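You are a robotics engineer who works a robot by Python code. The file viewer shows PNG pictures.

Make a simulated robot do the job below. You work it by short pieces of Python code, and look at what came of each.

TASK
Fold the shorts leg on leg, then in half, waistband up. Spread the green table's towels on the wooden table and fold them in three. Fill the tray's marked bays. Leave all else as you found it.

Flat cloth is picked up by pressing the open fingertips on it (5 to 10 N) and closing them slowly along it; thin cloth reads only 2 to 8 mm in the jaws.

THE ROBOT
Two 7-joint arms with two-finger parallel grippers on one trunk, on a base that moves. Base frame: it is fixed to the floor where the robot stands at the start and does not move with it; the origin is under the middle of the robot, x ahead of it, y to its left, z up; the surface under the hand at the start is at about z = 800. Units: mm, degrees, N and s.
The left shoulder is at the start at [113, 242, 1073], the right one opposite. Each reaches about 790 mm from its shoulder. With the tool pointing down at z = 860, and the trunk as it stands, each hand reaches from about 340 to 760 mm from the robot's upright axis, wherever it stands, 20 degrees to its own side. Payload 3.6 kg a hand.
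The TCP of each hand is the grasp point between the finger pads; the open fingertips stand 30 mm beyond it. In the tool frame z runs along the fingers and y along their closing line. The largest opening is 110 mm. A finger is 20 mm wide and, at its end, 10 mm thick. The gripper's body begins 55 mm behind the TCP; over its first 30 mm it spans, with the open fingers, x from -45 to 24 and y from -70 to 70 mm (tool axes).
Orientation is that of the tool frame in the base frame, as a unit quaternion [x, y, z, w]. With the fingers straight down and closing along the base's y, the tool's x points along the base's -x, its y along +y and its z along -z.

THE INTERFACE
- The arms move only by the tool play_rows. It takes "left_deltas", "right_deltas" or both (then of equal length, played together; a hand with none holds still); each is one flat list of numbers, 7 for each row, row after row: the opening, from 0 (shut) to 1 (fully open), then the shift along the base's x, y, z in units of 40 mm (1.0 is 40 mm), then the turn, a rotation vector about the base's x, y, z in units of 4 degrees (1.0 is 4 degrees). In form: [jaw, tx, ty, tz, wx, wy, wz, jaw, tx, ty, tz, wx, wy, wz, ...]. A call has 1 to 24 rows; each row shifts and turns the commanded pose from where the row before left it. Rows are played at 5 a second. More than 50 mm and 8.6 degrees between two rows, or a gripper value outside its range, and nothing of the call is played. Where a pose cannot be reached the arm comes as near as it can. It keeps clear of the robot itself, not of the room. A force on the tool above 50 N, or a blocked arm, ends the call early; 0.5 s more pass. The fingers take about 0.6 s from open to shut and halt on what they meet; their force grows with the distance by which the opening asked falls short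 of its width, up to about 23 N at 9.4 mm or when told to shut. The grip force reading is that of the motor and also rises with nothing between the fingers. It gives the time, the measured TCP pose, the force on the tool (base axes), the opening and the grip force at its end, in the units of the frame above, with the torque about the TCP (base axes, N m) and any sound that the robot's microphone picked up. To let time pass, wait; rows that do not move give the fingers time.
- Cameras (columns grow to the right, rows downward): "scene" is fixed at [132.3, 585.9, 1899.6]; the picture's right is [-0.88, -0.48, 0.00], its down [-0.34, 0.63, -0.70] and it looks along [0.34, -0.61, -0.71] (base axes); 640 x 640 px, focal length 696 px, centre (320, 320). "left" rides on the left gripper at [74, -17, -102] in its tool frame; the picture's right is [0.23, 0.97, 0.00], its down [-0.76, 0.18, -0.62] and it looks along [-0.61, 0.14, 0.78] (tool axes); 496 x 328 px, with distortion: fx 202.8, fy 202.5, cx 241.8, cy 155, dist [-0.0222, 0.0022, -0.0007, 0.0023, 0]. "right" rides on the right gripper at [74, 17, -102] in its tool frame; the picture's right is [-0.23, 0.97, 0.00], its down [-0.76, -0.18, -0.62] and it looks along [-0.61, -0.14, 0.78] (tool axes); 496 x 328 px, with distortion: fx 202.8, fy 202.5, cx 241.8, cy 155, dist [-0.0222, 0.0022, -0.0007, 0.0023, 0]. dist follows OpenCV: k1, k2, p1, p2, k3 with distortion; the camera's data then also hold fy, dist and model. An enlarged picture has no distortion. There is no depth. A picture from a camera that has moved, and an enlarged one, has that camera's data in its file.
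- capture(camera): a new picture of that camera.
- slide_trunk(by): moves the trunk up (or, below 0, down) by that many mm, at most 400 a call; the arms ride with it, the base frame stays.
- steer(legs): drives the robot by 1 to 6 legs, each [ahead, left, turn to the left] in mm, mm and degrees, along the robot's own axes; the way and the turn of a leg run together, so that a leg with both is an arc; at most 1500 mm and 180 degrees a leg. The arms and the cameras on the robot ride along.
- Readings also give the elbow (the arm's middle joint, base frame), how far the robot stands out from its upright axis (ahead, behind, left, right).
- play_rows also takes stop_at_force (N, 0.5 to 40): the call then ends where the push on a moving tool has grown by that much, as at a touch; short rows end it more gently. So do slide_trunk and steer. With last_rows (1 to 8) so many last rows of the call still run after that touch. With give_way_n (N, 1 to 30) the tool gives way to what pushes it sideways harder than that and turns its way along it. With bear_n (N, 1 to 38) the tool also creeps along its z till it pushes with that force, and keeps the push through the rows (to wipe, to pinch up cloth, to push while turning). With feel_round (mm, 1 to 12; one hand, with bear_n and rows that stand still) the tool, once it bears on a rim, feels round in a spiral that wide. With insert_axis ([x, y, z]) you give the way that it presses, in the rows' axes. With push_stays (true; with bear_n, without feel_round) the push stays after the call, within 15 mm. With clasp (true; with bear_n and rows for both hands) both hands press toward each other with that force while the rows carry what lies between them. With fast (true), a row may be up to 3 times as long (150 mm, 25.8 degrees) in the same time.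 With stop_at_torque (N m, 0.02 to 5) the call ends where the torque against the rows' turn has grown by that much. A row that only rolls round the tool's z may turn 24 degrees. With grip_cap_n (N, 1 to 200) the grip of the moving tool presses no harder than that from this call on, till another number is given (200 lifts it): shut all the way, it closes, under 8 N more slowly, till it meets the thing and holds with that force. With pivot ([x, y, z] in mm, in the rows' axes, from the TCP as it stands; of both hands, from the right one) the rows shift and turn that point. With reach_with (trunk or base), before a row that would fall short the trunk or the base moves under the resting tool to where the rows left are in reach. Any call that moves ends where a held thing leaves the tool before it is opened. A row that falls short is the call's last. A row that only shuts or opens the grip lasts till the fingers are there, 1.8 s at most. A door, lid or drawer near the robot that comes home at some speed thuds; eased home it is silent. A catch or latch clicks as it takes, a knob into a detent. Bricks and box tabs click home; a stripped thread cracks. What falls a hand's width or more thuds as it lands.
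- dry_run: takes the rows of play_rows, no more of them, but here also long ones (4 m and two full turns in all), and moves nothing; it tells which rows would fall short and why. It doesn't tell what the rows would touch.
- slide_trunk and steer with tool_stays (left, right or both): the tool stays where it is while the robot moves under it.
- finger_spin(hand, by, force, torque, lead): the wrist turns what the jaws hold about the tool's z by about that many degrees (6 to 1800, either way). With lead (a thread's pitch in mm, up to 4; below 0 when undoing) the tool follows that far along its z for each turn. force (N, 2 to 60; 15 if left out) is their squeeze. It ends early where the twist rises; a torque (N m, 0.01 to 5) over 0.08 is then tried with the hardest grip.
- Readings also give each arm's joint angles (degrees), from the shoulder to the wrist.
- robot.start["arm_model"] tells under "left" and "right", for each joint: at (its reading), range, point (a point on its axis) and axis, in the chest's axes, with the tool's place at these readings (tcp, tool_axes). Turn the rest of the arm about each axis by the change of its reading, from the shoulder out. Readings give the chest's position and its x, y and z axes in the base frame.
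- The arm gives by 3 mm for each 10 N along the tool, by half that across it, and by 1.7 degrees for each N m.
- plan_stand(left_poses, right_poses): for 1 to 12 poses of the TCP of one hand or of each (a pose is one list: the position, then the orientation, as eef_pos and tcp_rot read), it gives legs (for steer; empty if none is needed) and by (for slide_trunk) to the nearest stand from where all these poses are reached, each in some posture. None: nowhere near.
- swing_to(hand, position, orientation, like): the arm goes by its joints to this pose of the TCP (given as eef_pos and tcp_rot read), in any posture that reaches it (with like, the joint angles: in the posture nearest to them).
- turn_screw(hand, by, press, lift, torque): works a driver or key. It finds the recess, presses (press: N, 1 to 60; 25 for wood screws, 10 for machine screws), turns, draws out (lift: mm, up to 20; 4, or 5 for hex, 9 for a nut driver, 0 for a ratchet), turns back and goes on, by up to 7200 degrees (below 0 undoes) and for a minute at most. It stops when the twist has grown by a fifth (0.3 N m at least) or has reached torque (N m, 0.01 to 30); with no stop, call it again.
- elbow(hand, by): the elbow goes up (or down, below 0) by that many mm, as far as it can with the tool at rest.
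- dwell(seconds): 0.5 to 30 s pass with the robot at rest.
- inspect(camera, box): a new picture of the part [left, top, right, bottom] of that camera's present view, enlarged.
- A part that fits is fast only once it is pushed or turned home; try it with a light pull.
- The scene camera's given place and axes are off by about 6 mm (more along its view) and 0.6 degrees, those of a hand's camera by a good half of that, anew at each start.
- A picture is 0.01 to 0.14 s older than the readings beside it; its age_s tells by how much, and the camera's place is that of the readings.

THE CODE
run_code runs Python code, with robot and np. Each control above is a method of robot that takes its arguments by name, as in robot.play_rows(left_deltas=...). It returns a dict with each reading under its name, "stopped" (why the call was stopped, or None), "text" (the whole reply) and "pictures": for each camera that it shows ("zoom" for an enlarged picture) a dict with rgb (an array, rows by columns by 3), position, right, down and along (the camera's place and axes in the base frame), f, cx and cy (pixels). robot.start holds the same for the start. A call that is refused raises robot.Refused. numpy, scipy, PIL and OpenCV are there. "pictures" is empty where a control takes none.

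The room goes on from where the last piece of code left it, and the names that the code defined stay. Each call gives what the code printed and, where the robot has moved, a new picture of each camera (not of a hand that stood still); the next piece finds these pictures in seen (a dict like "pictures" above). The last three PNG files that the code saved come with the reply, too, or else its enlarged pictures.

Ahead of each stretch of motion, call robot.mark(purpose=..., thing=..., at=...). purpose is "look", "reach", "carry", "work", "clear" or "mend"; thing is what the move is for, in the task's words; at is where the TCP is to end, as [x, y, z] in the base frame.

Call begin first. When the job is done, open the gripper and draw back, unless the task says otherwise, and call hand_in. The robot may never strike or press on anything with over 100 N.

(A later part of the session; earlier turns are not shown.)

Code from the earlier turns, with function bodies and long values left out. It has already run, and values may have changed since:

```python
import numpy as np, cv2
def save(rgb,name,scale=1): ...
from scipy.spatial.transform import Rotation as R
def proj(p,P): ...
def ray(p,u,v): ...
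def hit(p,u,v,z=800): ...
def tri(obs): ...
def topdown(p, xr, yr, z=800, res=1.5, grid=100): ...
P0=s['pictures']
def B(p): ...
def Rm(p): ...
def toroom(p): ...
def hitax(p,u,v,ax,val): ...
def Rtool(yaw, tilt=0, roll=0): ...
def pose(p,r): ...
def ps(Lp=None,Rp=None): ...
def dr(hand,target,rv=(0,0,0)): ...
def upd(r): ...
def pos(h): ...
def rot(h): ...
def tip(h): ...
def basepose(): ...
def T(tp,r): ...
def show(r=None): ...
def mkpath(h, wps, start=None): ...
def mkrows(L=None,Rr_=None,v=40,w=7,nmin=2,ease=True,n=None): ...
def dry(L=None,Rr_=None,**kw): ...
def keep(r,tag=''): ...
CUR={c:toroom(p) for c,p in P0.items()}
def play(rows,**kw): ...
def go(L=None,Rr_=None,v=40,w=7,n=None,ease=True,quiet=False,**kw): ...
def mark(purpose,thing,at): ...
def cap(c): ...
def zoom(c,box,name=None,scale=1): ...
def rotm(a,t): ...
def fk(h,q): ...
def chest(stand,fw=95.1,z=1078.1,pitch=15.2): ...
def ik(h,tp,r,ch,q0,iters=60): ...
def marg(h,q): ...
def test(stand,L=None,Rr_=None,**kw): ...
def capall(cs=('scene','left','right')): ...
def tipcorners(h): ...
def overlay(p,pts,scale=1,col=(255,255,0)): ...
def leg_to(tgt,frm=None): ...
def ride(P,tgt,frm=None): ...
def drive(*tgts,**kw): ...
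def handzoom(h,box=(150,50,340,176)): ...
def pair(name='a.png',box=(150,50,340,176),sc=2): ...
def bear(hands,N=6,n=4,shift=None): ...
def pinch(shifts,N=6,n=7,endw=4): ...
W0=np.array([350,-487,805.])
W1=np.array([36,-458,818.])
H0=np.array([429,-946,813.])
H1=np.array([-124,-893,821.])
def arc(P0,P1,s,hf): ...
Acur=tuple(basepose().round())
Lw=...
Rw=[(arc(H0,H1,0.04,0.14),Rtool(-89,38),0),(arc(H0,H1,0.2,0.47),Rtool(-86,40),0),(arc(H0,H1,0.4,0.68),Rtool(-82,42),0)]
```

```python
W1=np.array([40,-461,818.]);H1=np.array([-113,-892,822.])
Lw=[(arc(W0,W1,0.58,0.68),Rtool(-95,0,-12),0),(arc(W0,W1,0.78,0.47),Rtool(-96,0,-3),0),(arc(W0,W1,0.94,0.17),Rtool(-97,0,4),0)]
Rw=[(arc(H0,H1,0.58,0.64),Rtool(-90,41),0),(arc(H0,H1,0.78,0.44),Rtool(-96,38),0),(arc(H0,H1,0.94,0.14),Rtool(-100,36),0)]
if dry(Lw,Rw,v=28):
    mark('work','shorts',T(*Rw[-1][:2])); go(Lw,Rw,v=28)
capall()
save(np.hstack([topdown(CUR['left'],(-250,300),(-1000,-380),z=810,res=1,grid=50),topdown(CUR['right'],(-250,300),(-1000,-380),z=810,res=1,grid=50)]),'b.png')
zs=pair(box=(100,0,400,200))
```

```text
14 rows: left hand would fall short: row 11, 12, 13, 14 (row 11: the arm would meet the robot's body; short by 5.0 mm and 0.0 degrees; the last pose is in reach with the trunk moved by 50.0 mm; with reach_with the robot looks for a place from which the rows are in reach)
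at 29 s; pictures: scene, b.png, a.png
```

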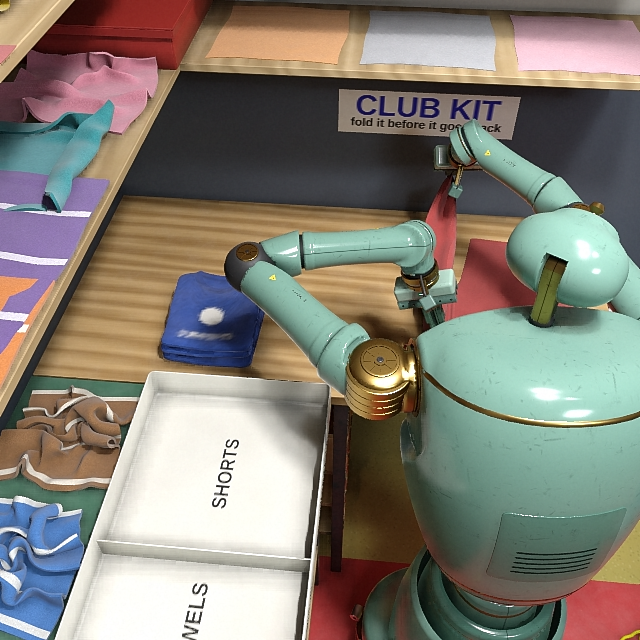

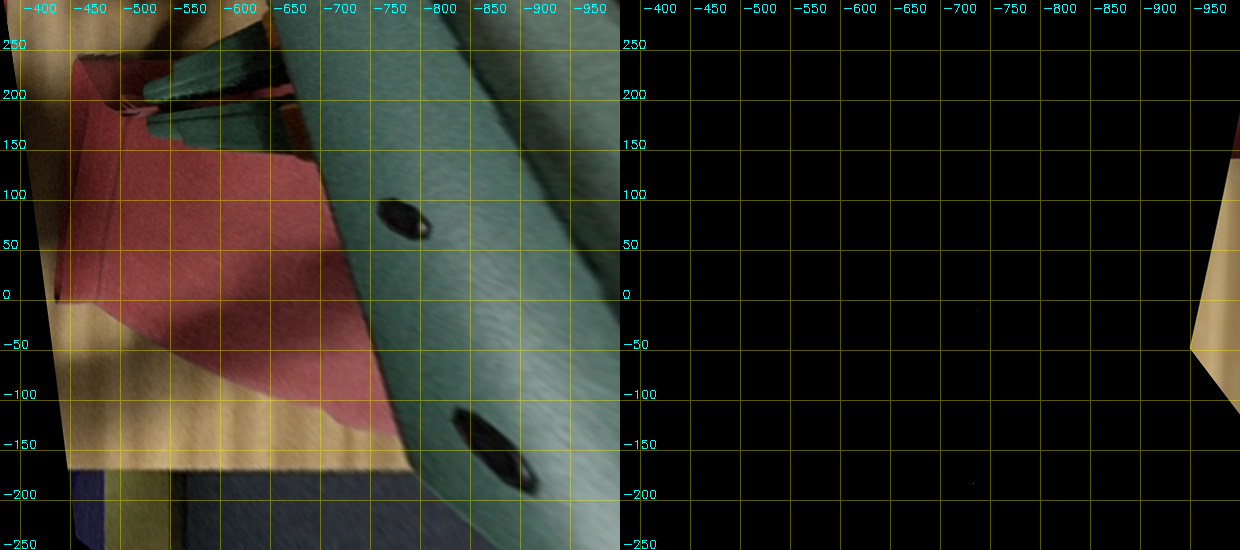

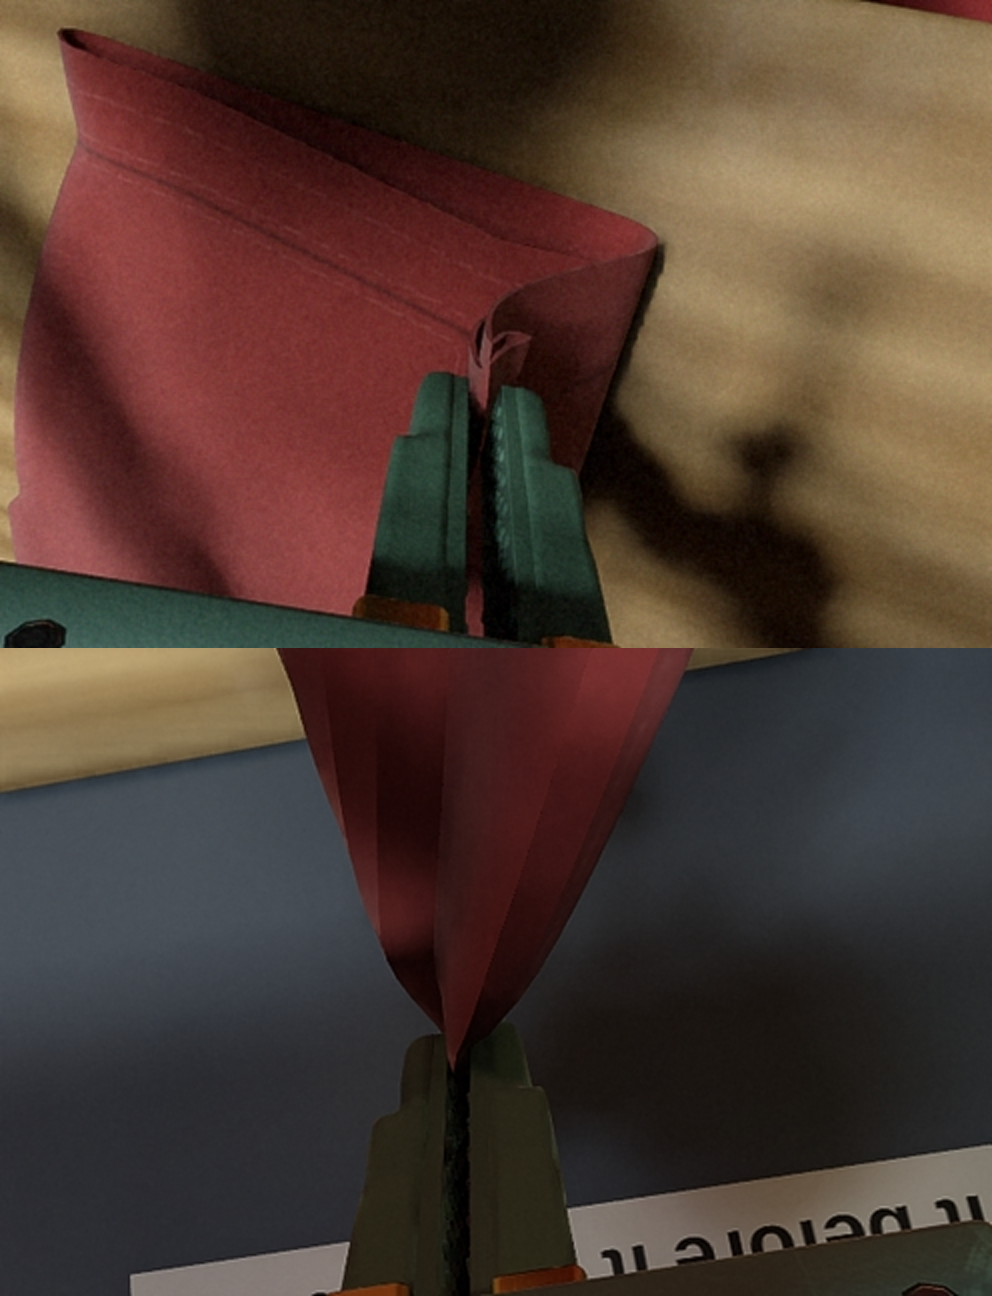

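```python
ok=False
for tl,rl in[(-10,0),(-15,0),(-15,-8),(-20,-8)]:
    Lw=[(arc(W0,W1,0.58,0.68),Rtool(-95,tl*0.5,-12),0),(arc(W0,W1,0.78,0.47),Rtool(-96,tl,-5+rl/2),0),(arc(W0,W1,0.94,0.17),Rtool(-97,tl,rl),0)]
    if dry(Lw+[(W1,),(W1+[-40,4,0],)],Rw+[(H1,),(H1+[-40,4,0],)],v=28): ok=True;break
print(tl,rl)
if ok:
    mark('work','shorts',T(*Rw[-1][:2])); go(Lw,Rw,v=28)
    capall()
    save(np.hstack([topdown(CUR['left'],(-250,300),(-1000,-380),z=810,res=1,grid=50),topdown(CUR['right'],(-250,300),(-1000,-380),z=810,res=1,grid=50)]),'b.png')
    zs=pair(box=(100,0,400,200))
```

```text
17 rows: every row is in reach
-10 0
  * left joints allow a turn about the tool's z of [330.0, -90.0]
  * right joints allow a turn about the tool's z of [320.0, -60.0]
left tip [  58.  -463.2  843.8] z [ 0.02  0.17 -0.98] y [ 0.99 -0.12 -0.  ] w 4.8 g 22.9 F [ 0.2 -0.7 -0.2] elb [ 337. -518. 1122.] q [115, -4, -100, 106, 134, -91, 117]
right tip [ -80.8 -894.8  859.6] z [-0.1  -0.58 -0.81] y [ 0.99 -0.17 -0.  ] w 3.0 g 23.1 F [ 0.5 -1.  -1.2] elb [-266. -570. 1086.] q [110, 38, -103, 82, -142, 78, -129]
t 31.9 base [  81.5 -132.4  -81.1] chest [  95. -228. 1078.] out [740.0, 310.0, 300.0, 480.0] trunk [-191.0, 572.0]
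at 32 s; pictures: scene, right, left, b.png, a.png
```

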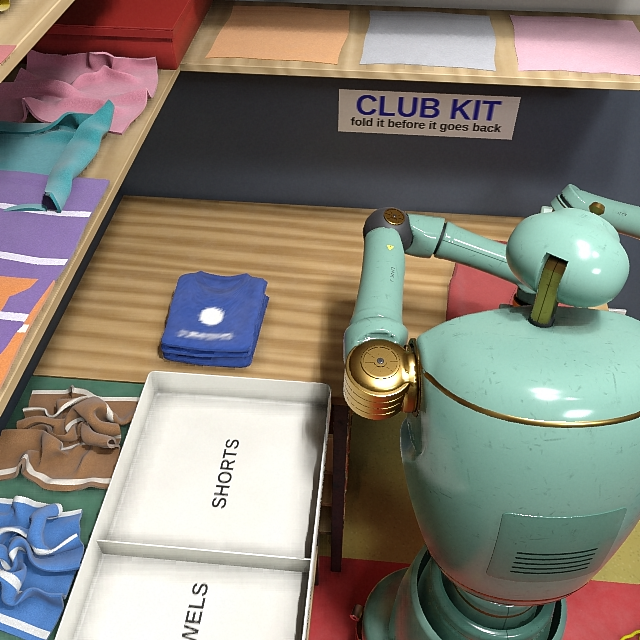

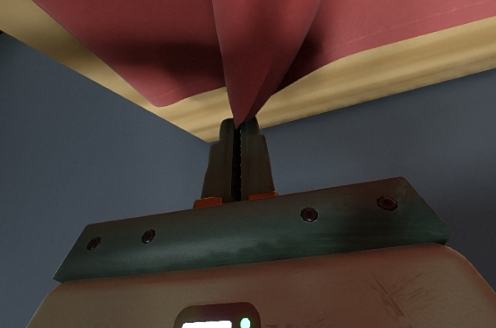

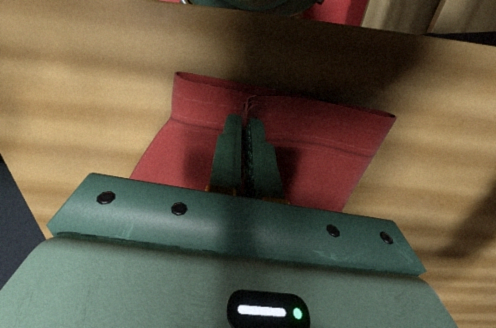

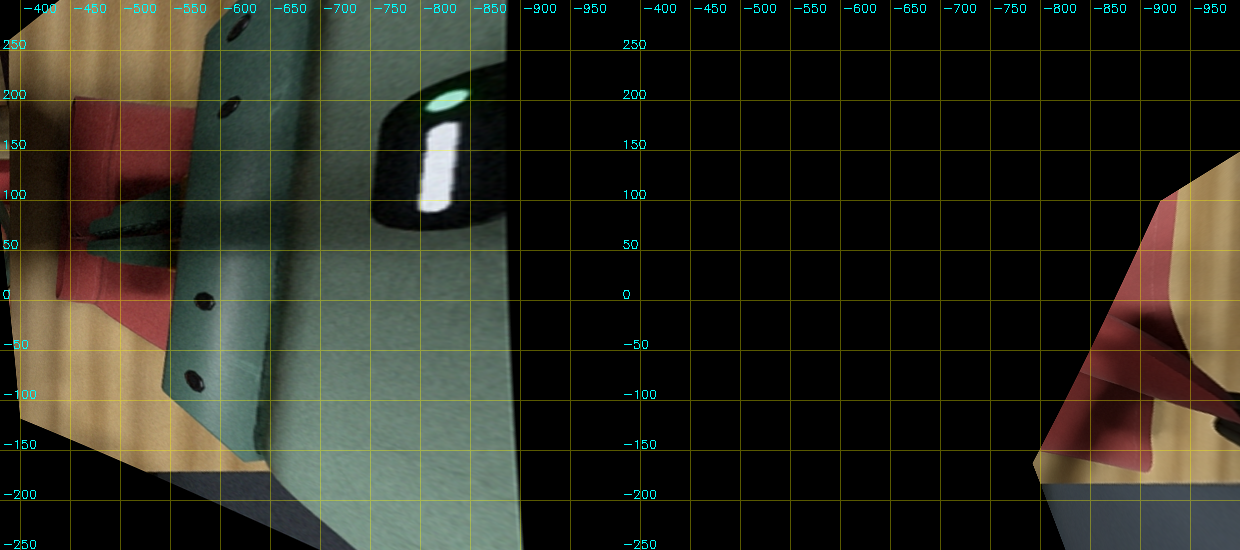

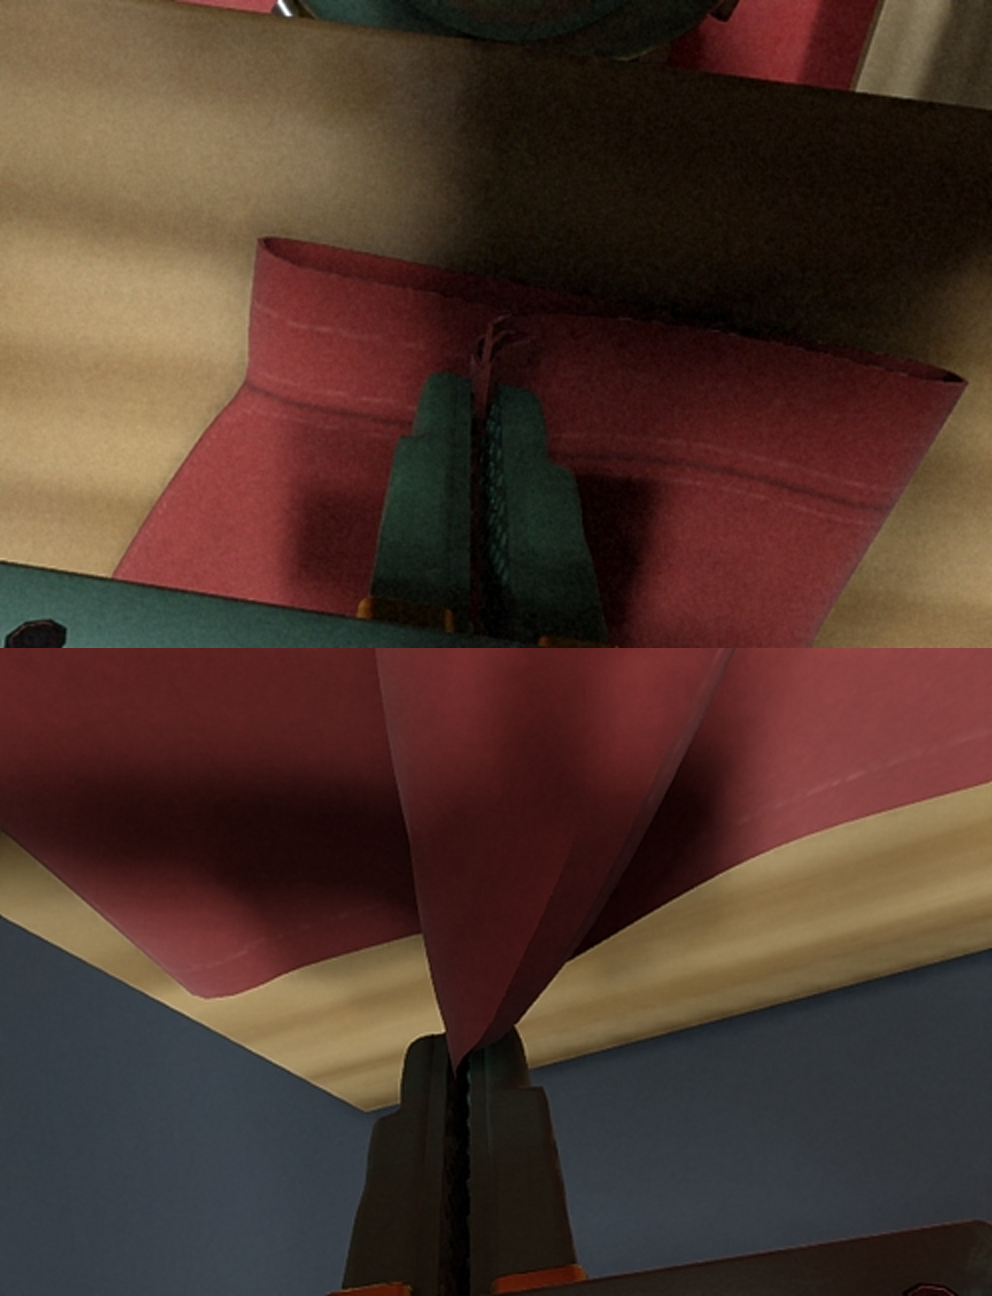

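```python
W1=np.array([39,-461,821.]);H1=np.array([-126,-896,826.])
mark('work','shorts',T(H1,rot('right')))
go([(W1,None,0)],[(H1,None,0)],v=20,quiet=True)
mark('clear','shorts',T(H1+[-10,1,0],rot('right')))
go([(W1+[-10,1,0],None,26)],[(H1+[-10,1,0],None,26)],n=3)
zs=pair(box=(100,0,400,200))
```

```text
* left joints allow a turn about the tool's z of [330.0, -90.0]
  * right joints allow a turn about the tool's z of [320.0, -60.0]
left tip [  28.7 -460.5  821.2] z [ 0.02  0.17 -0.98] y [ 0.99 -0.12 -0.  ] w 25.8 g 0.1 F [-0.2 -0.1 -0.3] elb [ 305. -519. 1106.] q [113, -9, -102, 101, 132, -90, 117]
right tip [-136.6 -895.5  825.8] z [-0.1  -0.58 -0.81] y [ 0.98 -0.18 -0.  ] w 26.1 g 0.0 F [ 0.2 -1.3 -1. ] elb [-299. -554. 1068.] q [106, 44, -104, 82, -142, 71, -130]
t 34.4 base [  81.5 -132.4  -81.1] chest [  95. -228. 1078.] out [730.0, 310.0, 300.0, 510.0] trunk [-191.0, 572.0]
at 34 s; pictures: scene, right, left, a.png
```

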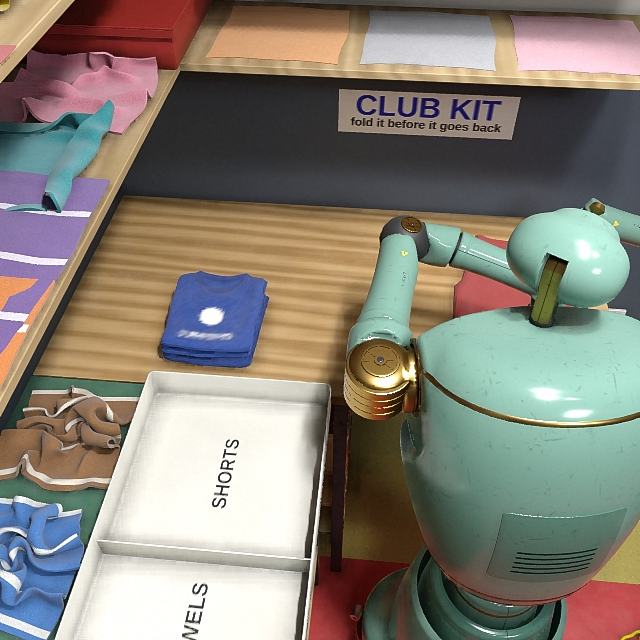

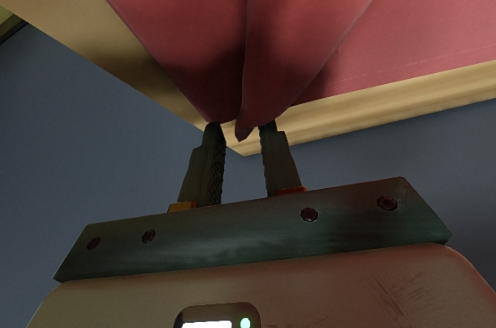

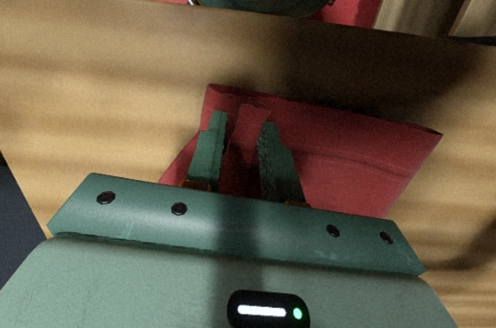

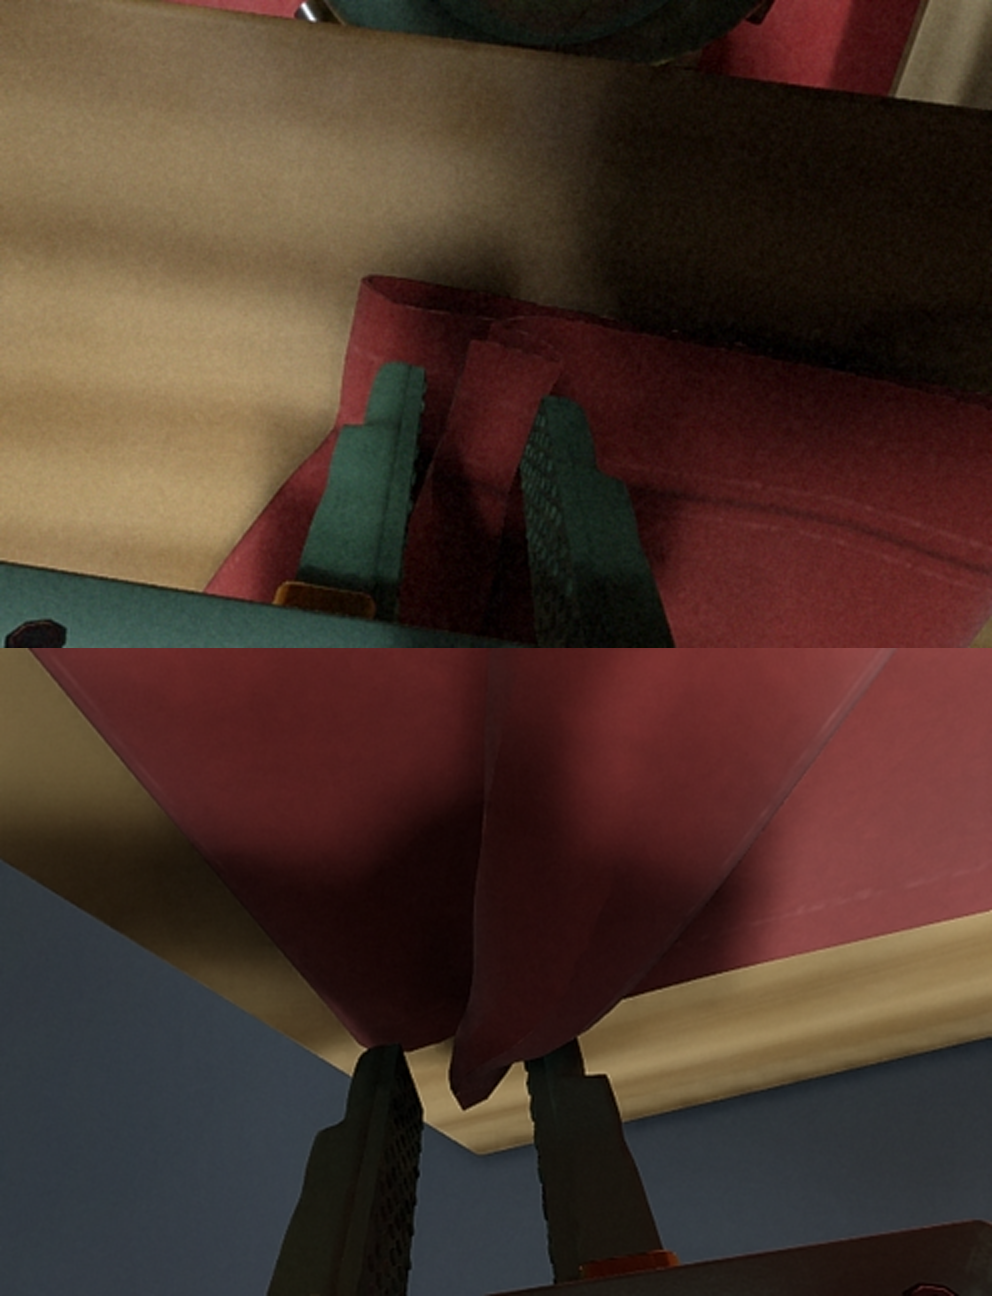

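```python
Lw=[(W1+[-48,5,0],None,26),(W1+[-56,5,25],Rtool(-97,-10,-8),30)]
Rw=[(H1+[-52,7,-1],None,26),(H1+[-62,12,25],None,30)]
if dry(Lw,Rw,v=16):
    mark('clear','shorts',T(Rw[-1][0],rot('right'))); go(Lw,Rw,v=16)
zs=pair(box=(100,0,496,262))
```

```text
7 rows: every row is in reach
  * left joints allow a turn about the tool's z of [330.0, -90.0]
  * right joints allow a turn about the tool's z of [330.0, -40.0]
left tip [ -17.5 -455.7  846. ] z [-0.12  0.18 -0.98] y [ 0.99 -0.1  -0.14] w 28.8 g 0.1 F [ 0.2  0.  -0.1] elb [ 294. -517. 1105.] q [112, -12, -97, 99, 130, -86, 117]
right tip [-188.9 -883.9  851.3] z [-0.1  -0.58 -0.81] y [ 0.98 -0.17  0.  ] w 29.1 g 0.0 F [-0.  -1.1 -1.1] elb [-337. -528. 1080.] q [109, 53, -103, 87, -139, 71, -136]
t 36.3 base [  81.5 -132.4  -81.1] chest [  95. -228. 1078.] out [710.0, 310.0, 300.0, 540.0] trunk [-191.0, 572.0]
at 36 s; pictures: scene, right, left, a.png
```

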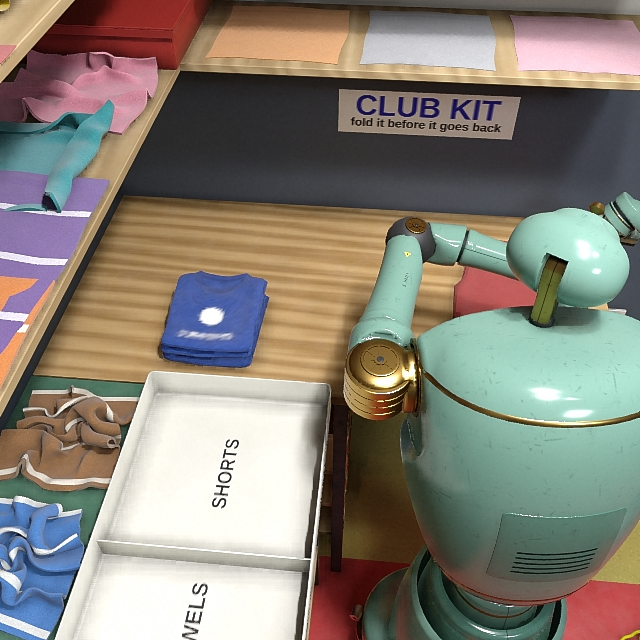

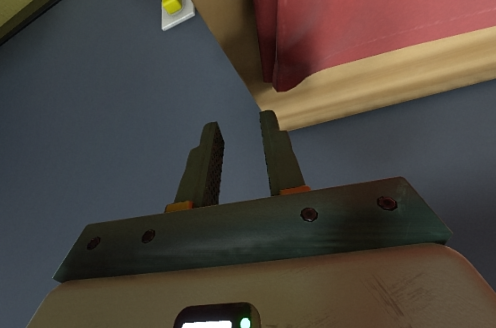

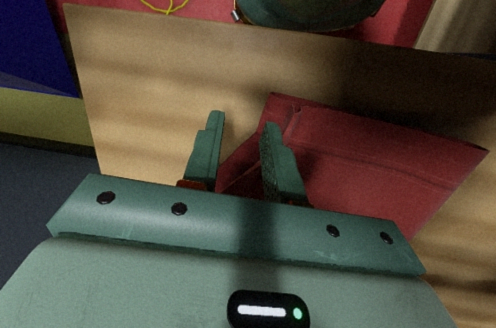

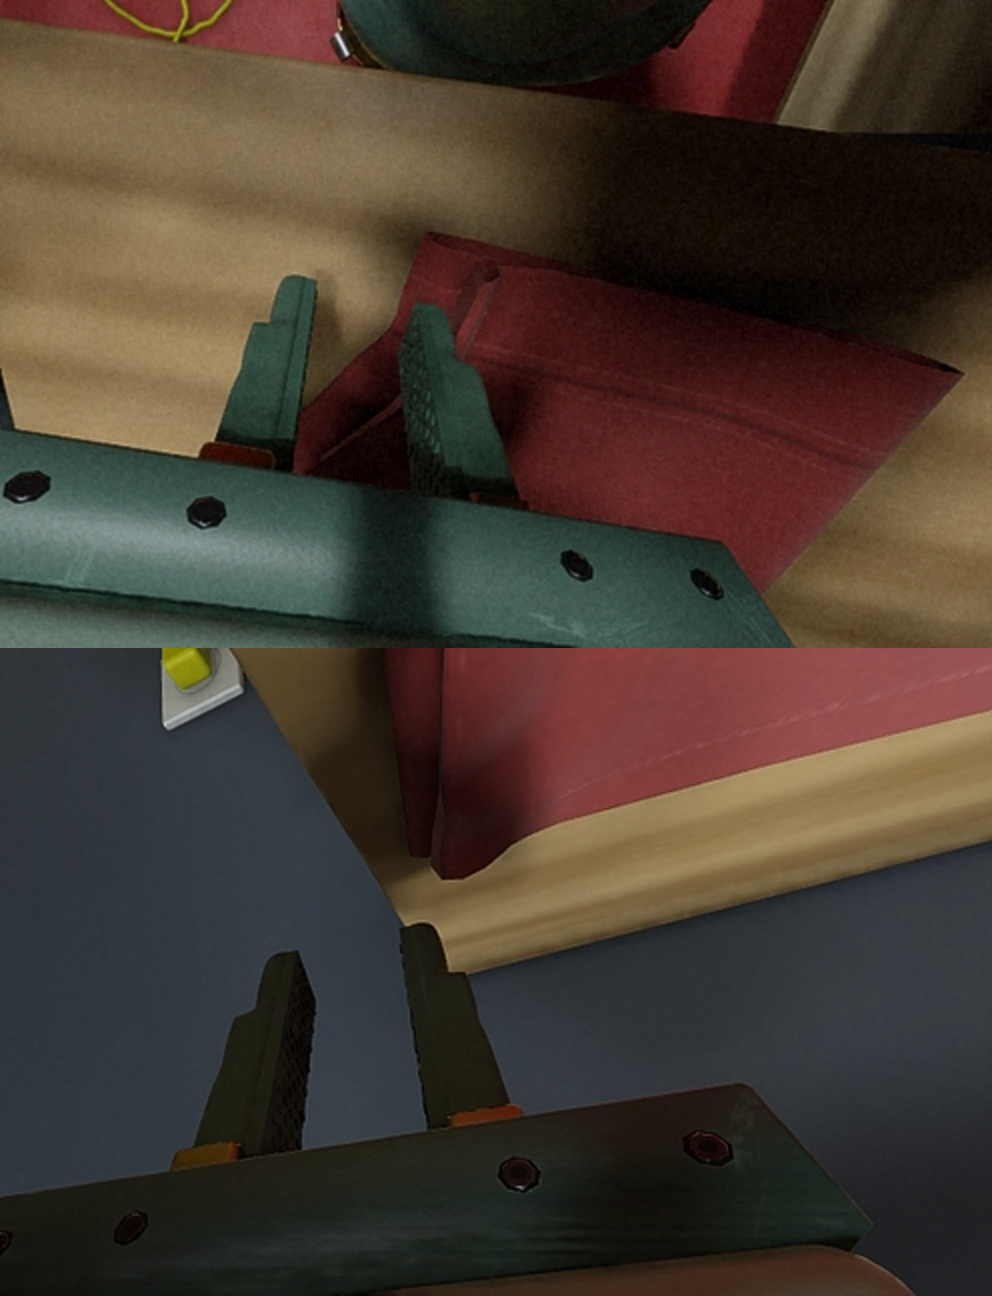

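```python
capall()
z=zoom('left',[230,70,350,150]); save(cv2.resize(np.clip(z['rgb']*1.7,0,255).astype(np.uint8),None,fx=2,fy=2,interpolation=cv2.INTER_CUBIC),'a.png')
save(np.clip(1.4*np.hstack([topdown(CUR['left'],(-250,300),(-1000,-380),z=815,res=1,grid=50),topdown(CUR['right'],(-250,300),(-1000,-380),z=815,res=1,grid=50)]),0,255).astype(np.uint8),'b.png')
zoom('scene',[400,180,640,420],'c.png')
```

```text
at 36 s; pictures: a.png, b.png, c.png
```

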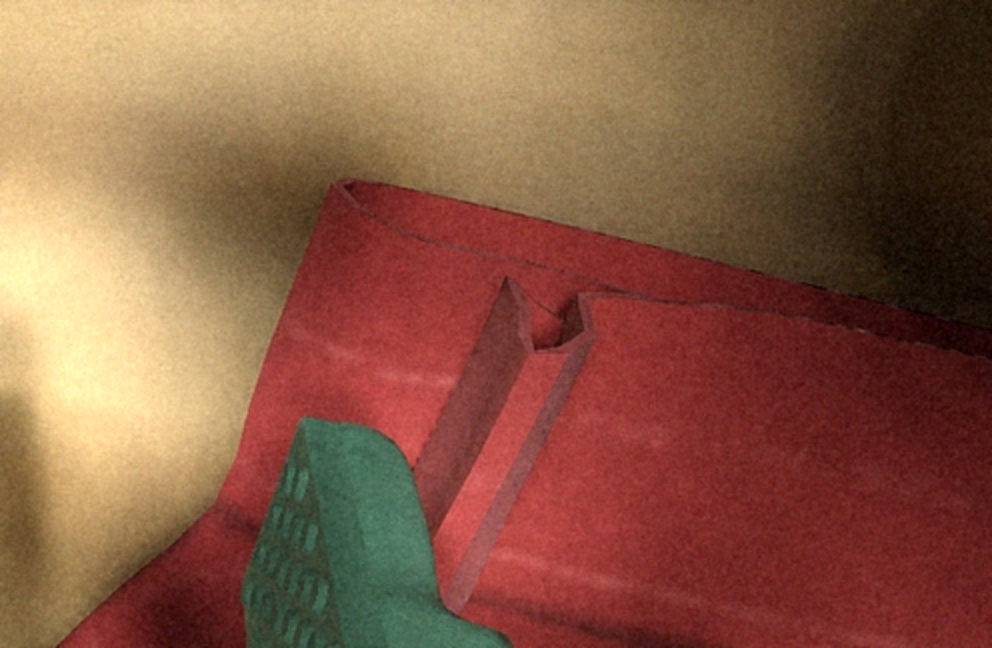

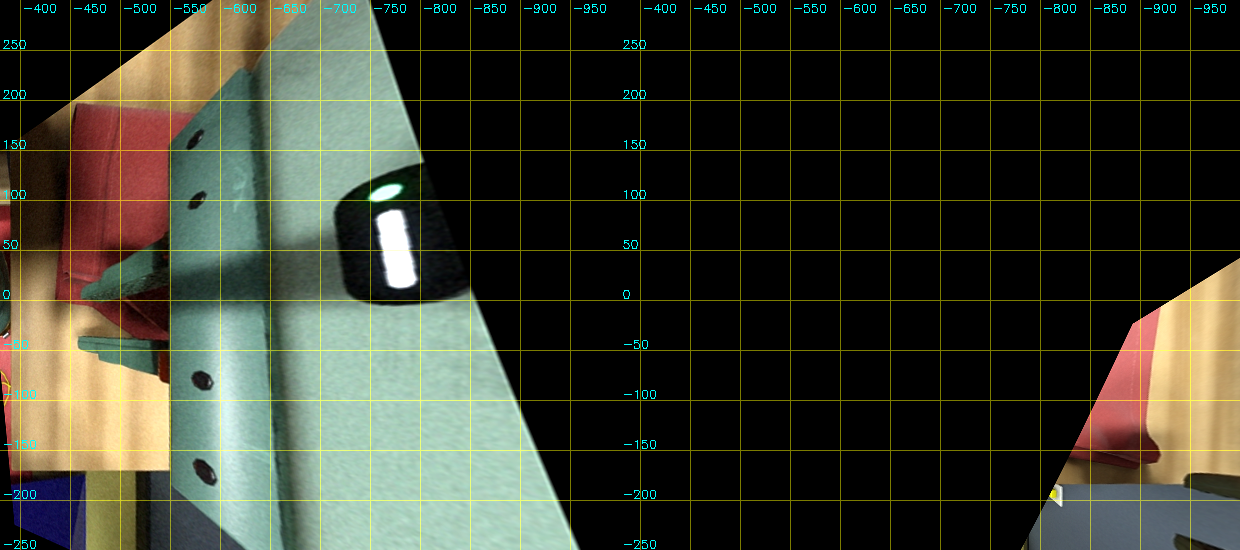

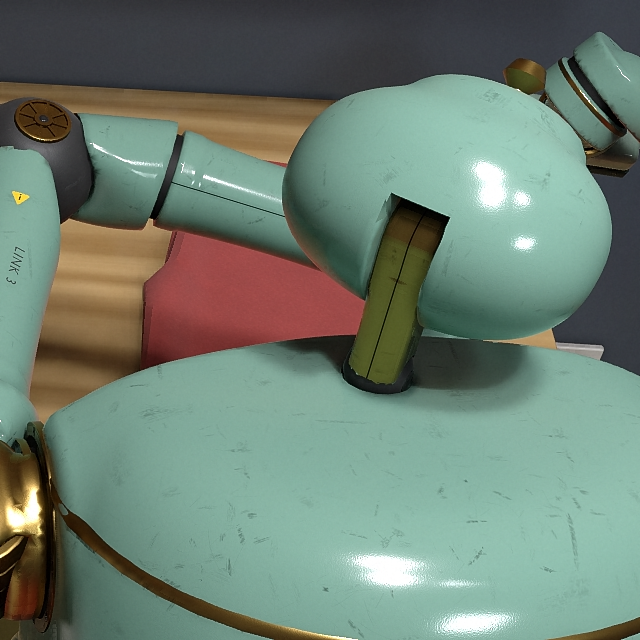

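```python
from scipy.optimize import least_squares
S_raw=toroom(P0['scene'])
OBS=[]
for P,d in[((359.6,-259.4,960),(1.8,4.2)),((489.7,-619.4,931),(1.5,9.0)),((382,-474,961),(1.6,5.2)),((369,-488,820),(1.8,5.1))]:
    OBS.append((np.array(P,float),proj(S_raw,P)+d))
OBS.append((np.array([463,-957,815.]),np.array([336,221.])))
OBS.append((np.array([387.3,-467.8,815.]),np.array([315+353/9.6,300+620/9.6])))
OBS.append((np.array([-168,-905,815.]),np.array([586.5,249.5])))
for P,uv in OBS: print(P,(uv-proj(S_raw,P)).round(1))
def corr(p,x):
    q=dict(p); Rr=R.from_rotvec(x[3:],degrees=True)
    q['position']=p['position']+x[:3]
    for k in('right','down','along'): q[k]=Rr.apply(p[k])
    return q
def calib():
    f=lambda x: np.r_[np.concatenate([(proj(corr(S_raw,x),P)-uv)/1.8 for P,uv in OBS]),x[:3]/6,x[3:]/0.6]
    x=least_squares(f,np.zeros(6)).x; print(x.round(2),[(uv-proj(corr(S_raw,x),P)).round(1) for P,uv in OBS]); return x
SX=calib()
_cap0=cap;_zoom0=zoom
def cap(c):
    p=_cap0(c)
    if c=='scene': p=corr(p,SX); CUR[c]=p
    return p
def zoom(c,box,name=None,scale=1):
    z=_zoom0(c,box,name,scale)
    return corr(z,SX) if c=='scene' else z
Sc=cap('scene')
save(np.hstack([topdown(Sc,(380,1060),(-450,200),z=803,res=1.1,grid=50),topdown(Sc,(380,1060),(-450,200),z=868,res=1.1,grid=50)]),'a.png')
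zt=zoom('scene',[50,350,340,640],'b.png',1.5)
```

```text
[ 359.6 -259.4  960. ] [1.8 4.2]
[ 489.7 -619.4  931. ] [1.5 9. ]
[ 382. -474.  961.] [1.6 5.2]
[ 369. -488.  820.] [1.8 5.1]
[ 463. -957.  815.] [0.7 8.8]
[ 387.3 -467.8  815. ] [1.4 7.7]
[-168. -905.  815.] [-3.3  8. ]
[ 3.37  7.24  2.74 -0.67 -0.1  -0.13] [array([ 0.3, -1.9]), array([0.5, 1.9]), array([ 0.5, -1.5]), array([ 0.8, -1.5]), array([0.3, 1.1]), array([0.4, 1.2]), array([-2.4,  1.1])]
at 36 s; pictures: a.png, b.png
```

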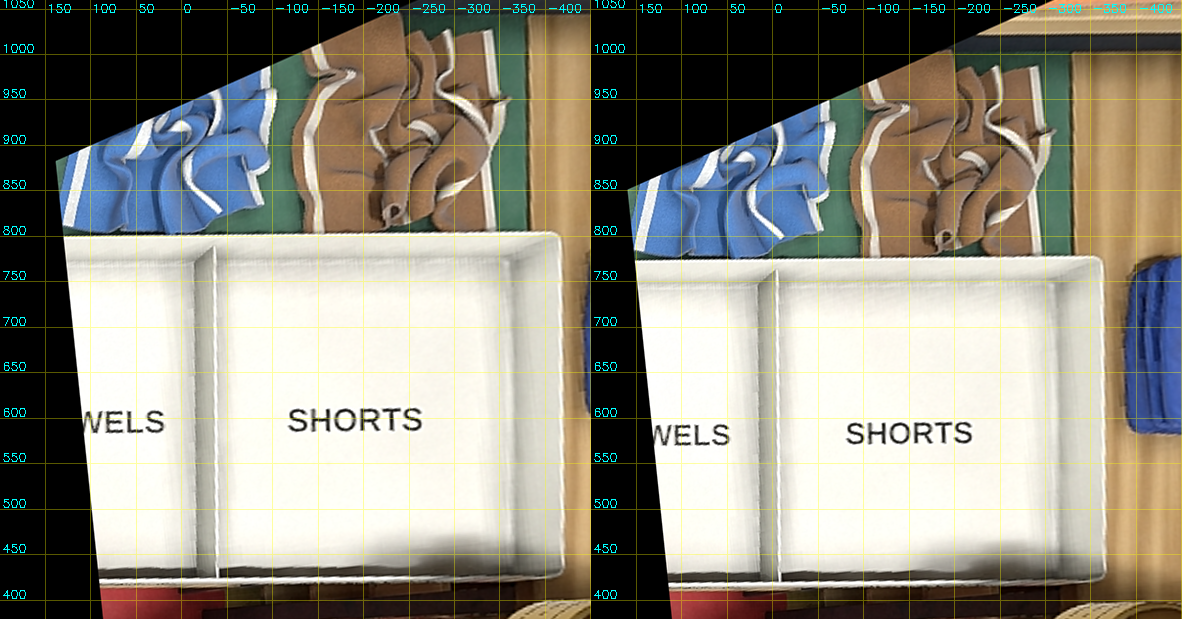

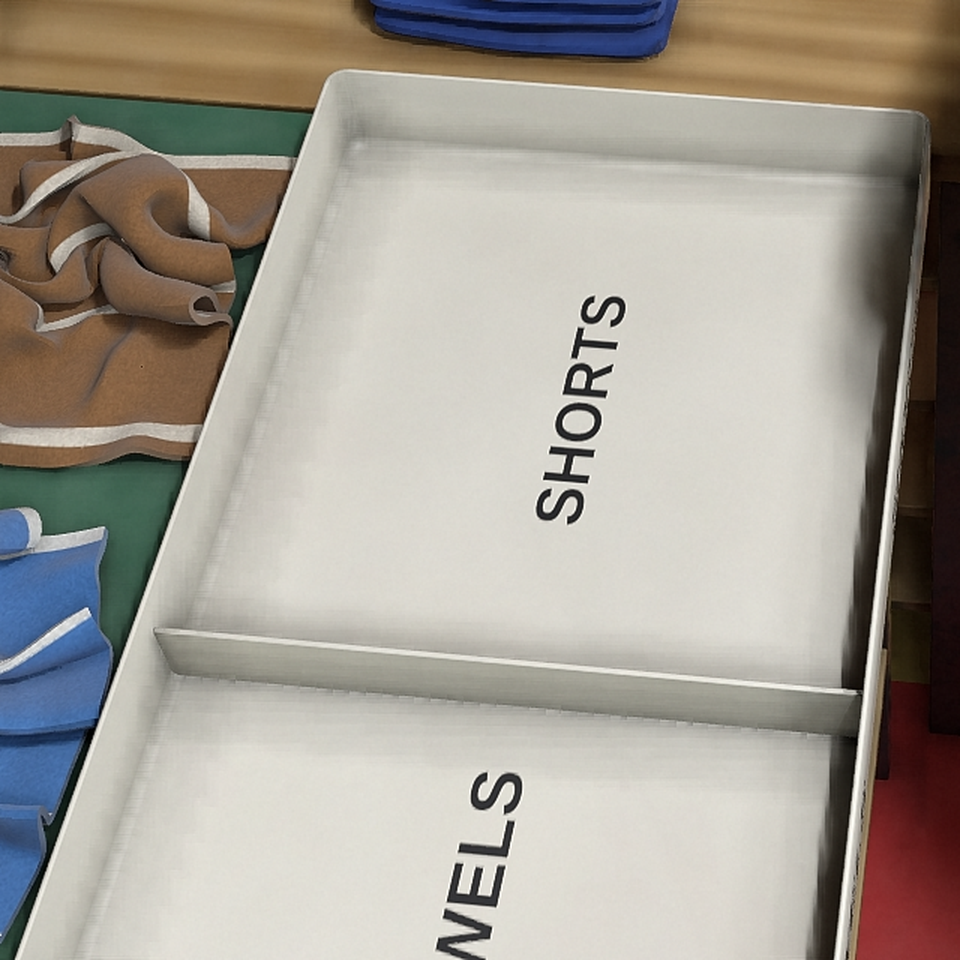

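```python
PL=np.array([150,-692,860.]);PR=np.array([-70,-672,860.])
for yl,yr in[(-185.3,-5.3),(-185.3,-185.3),(-5.3,-185.3),(-5.3,-5.3)]:
    print(yl,yr); test(tuple(basepose().round().tolist()),(PL,Rtool(yl)),(PR,Rtool(yr)))
    dry([([40,-540,910],Rtool((-97+yl)/2,-5),50),(PL,Rtool(yl),50)],[([-170,-780,900],Rtool((-100+yr)/2,18),50),(PR,Rtool(yr),50)])
```

```text
-185.3 -5.3
(82.0, -132.0, -81.0) l err 0 m((27.0), 2) q[100, 4, -80, 72, 123, -120, 4] elb [ 378. -516. 1049.] | r err 185 m((2.0), 7) q[140, 41, -135, 109, -91, 75, -170] elb [-290. -526. 1199.]
17 rows: right hand would fall short: row 6, 7, 8, 9, 10, 11, 12, 13, 14, 15, 16, 17 (row 6: joint 7 at its end (1 is at the shoulder); short by 4.0 mm and 2.0 degrees; another posture of the arm reaches the last pose; with reach_with the robot looks for a place from which the rows are in reach)
-185.3 -185.3
(82.0, -132.0, -81.0) l err 0 m((27.0), 2) q[100, 4, -80, 72, 123, -120, 4] elb [ 378. -516. 1049.] | r err 0 m((35.0), 4) q[108, 51, -92, 109, -123, 109, -52] elb [-325. -534. 1082.]
16 rows: every row is in reach
-5.3 -185.3
(82.0, -132.0, -81.0) l err 0 m((8.0), 7) q[123, 0, -116, 72, 141, -86, 164] elb [ 361. -508. 1154.] | r err 0 m((35.0), 4) q[108, 51, -92, 109, -123, 109, -52] elb [-325. -534. 1082.]
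16 rows: every row is in reach
-5.3 -5.3
(82.0, -132.0, -81.0) l err 0 m((8.0), 7) q[123, 0, -116, 72, 141, -86, 164] elb [ 361. -508. 1154.] | r err 185 m((2.0), 7) q[140, 41, -135, 109, -91, 75, -170] elb [-290. -526. 1199.]
17 rows: right hand would fall short: row 6, 7, 8, 9, 10, 11, 12, 13, 14, 15, 16, 17 (row 6: joint 7 at its end (1 is at the shoulder); short by 4.0 mm and 2.0 degrees; another posture of the arm reaches the last pose; with reach_with the robot looks for a place from which the rows are in reach)
at 36 s; pictures: scene
```

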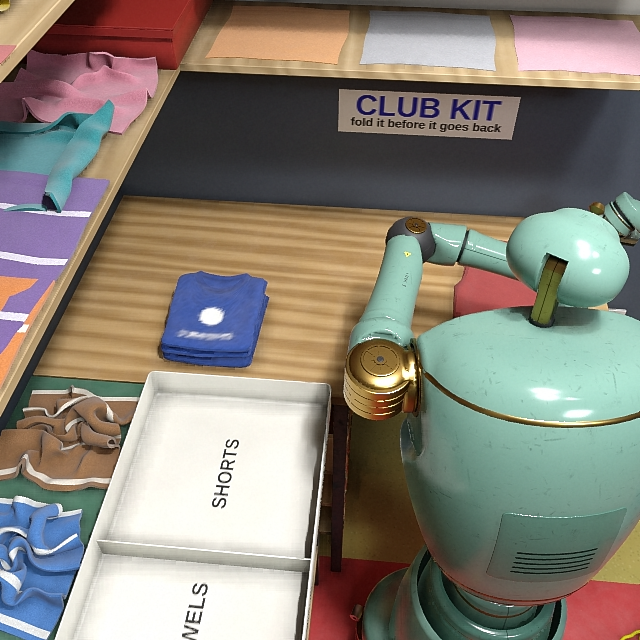

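```python
PL=np.array([150,-692,875.]);PR=np.array([-70,-672,875.])
Lw=[([50,-560,910],Rtool(-141,-5),50),(PL,Rtool(-185.3),50)];Rw=[([-160,-780,900],Rtool(-142,18),50),(PR,Rtool(-185.3),50)]
if dry(Lw,Rw,w=8):
    mark('reach','shorts',T(*Rw[-1][:2])); go(Lw,Rw,w=8)
capall()
def td2(xr,yr,z,res=1,g=1.3,cs=('left','right'),name='b.png',grid=50):
    save(np.clip(g*np.hstack([topdown(CUR[c],xr,yr,z=z,res=res,grid=grid) for c in cs]),0,255).astype(np.uint8),name)
td2((-250,300),(-1000,-380),813)
zs=pair(box=(60,0,440,250))
```

```text
14 rows: every row is in reach
  * left joints allow a turn about the tool's z of [200.0, -200.0]
  * right joints allow a turn about the tool's z of [250.0, -120.0]
left tip [ 150.9 -692.8  874. ] z [-0. -0. -1.] y [-0.09 -1.    0.  ] w 49.9 g 0.0 F [ 0.1 -0.3 -0.1] elb [ 373. -517. 1031.] q [96, 3, -71, 73, 123, -131, 10]
right tip [ -69.9 -671.4  875. ] z [-0.  0. -1.] y [-0.1 -1.  -0. ] w 49.9 g 0.0 F [-0.2 -0.3  0.3] elb [-325. -537. 1079.] q [106, 50, -87, 109, -126, 114, -54]
t 39.6 base [  81.5 -132.4  -81.1] chest [  95. -228. 1077.] out [620.0, 310.0, 300.0, 530.0] trunk [-191.0, 572.0]
at 40 s; pictures: scene, right, left, b.png, a.png
```

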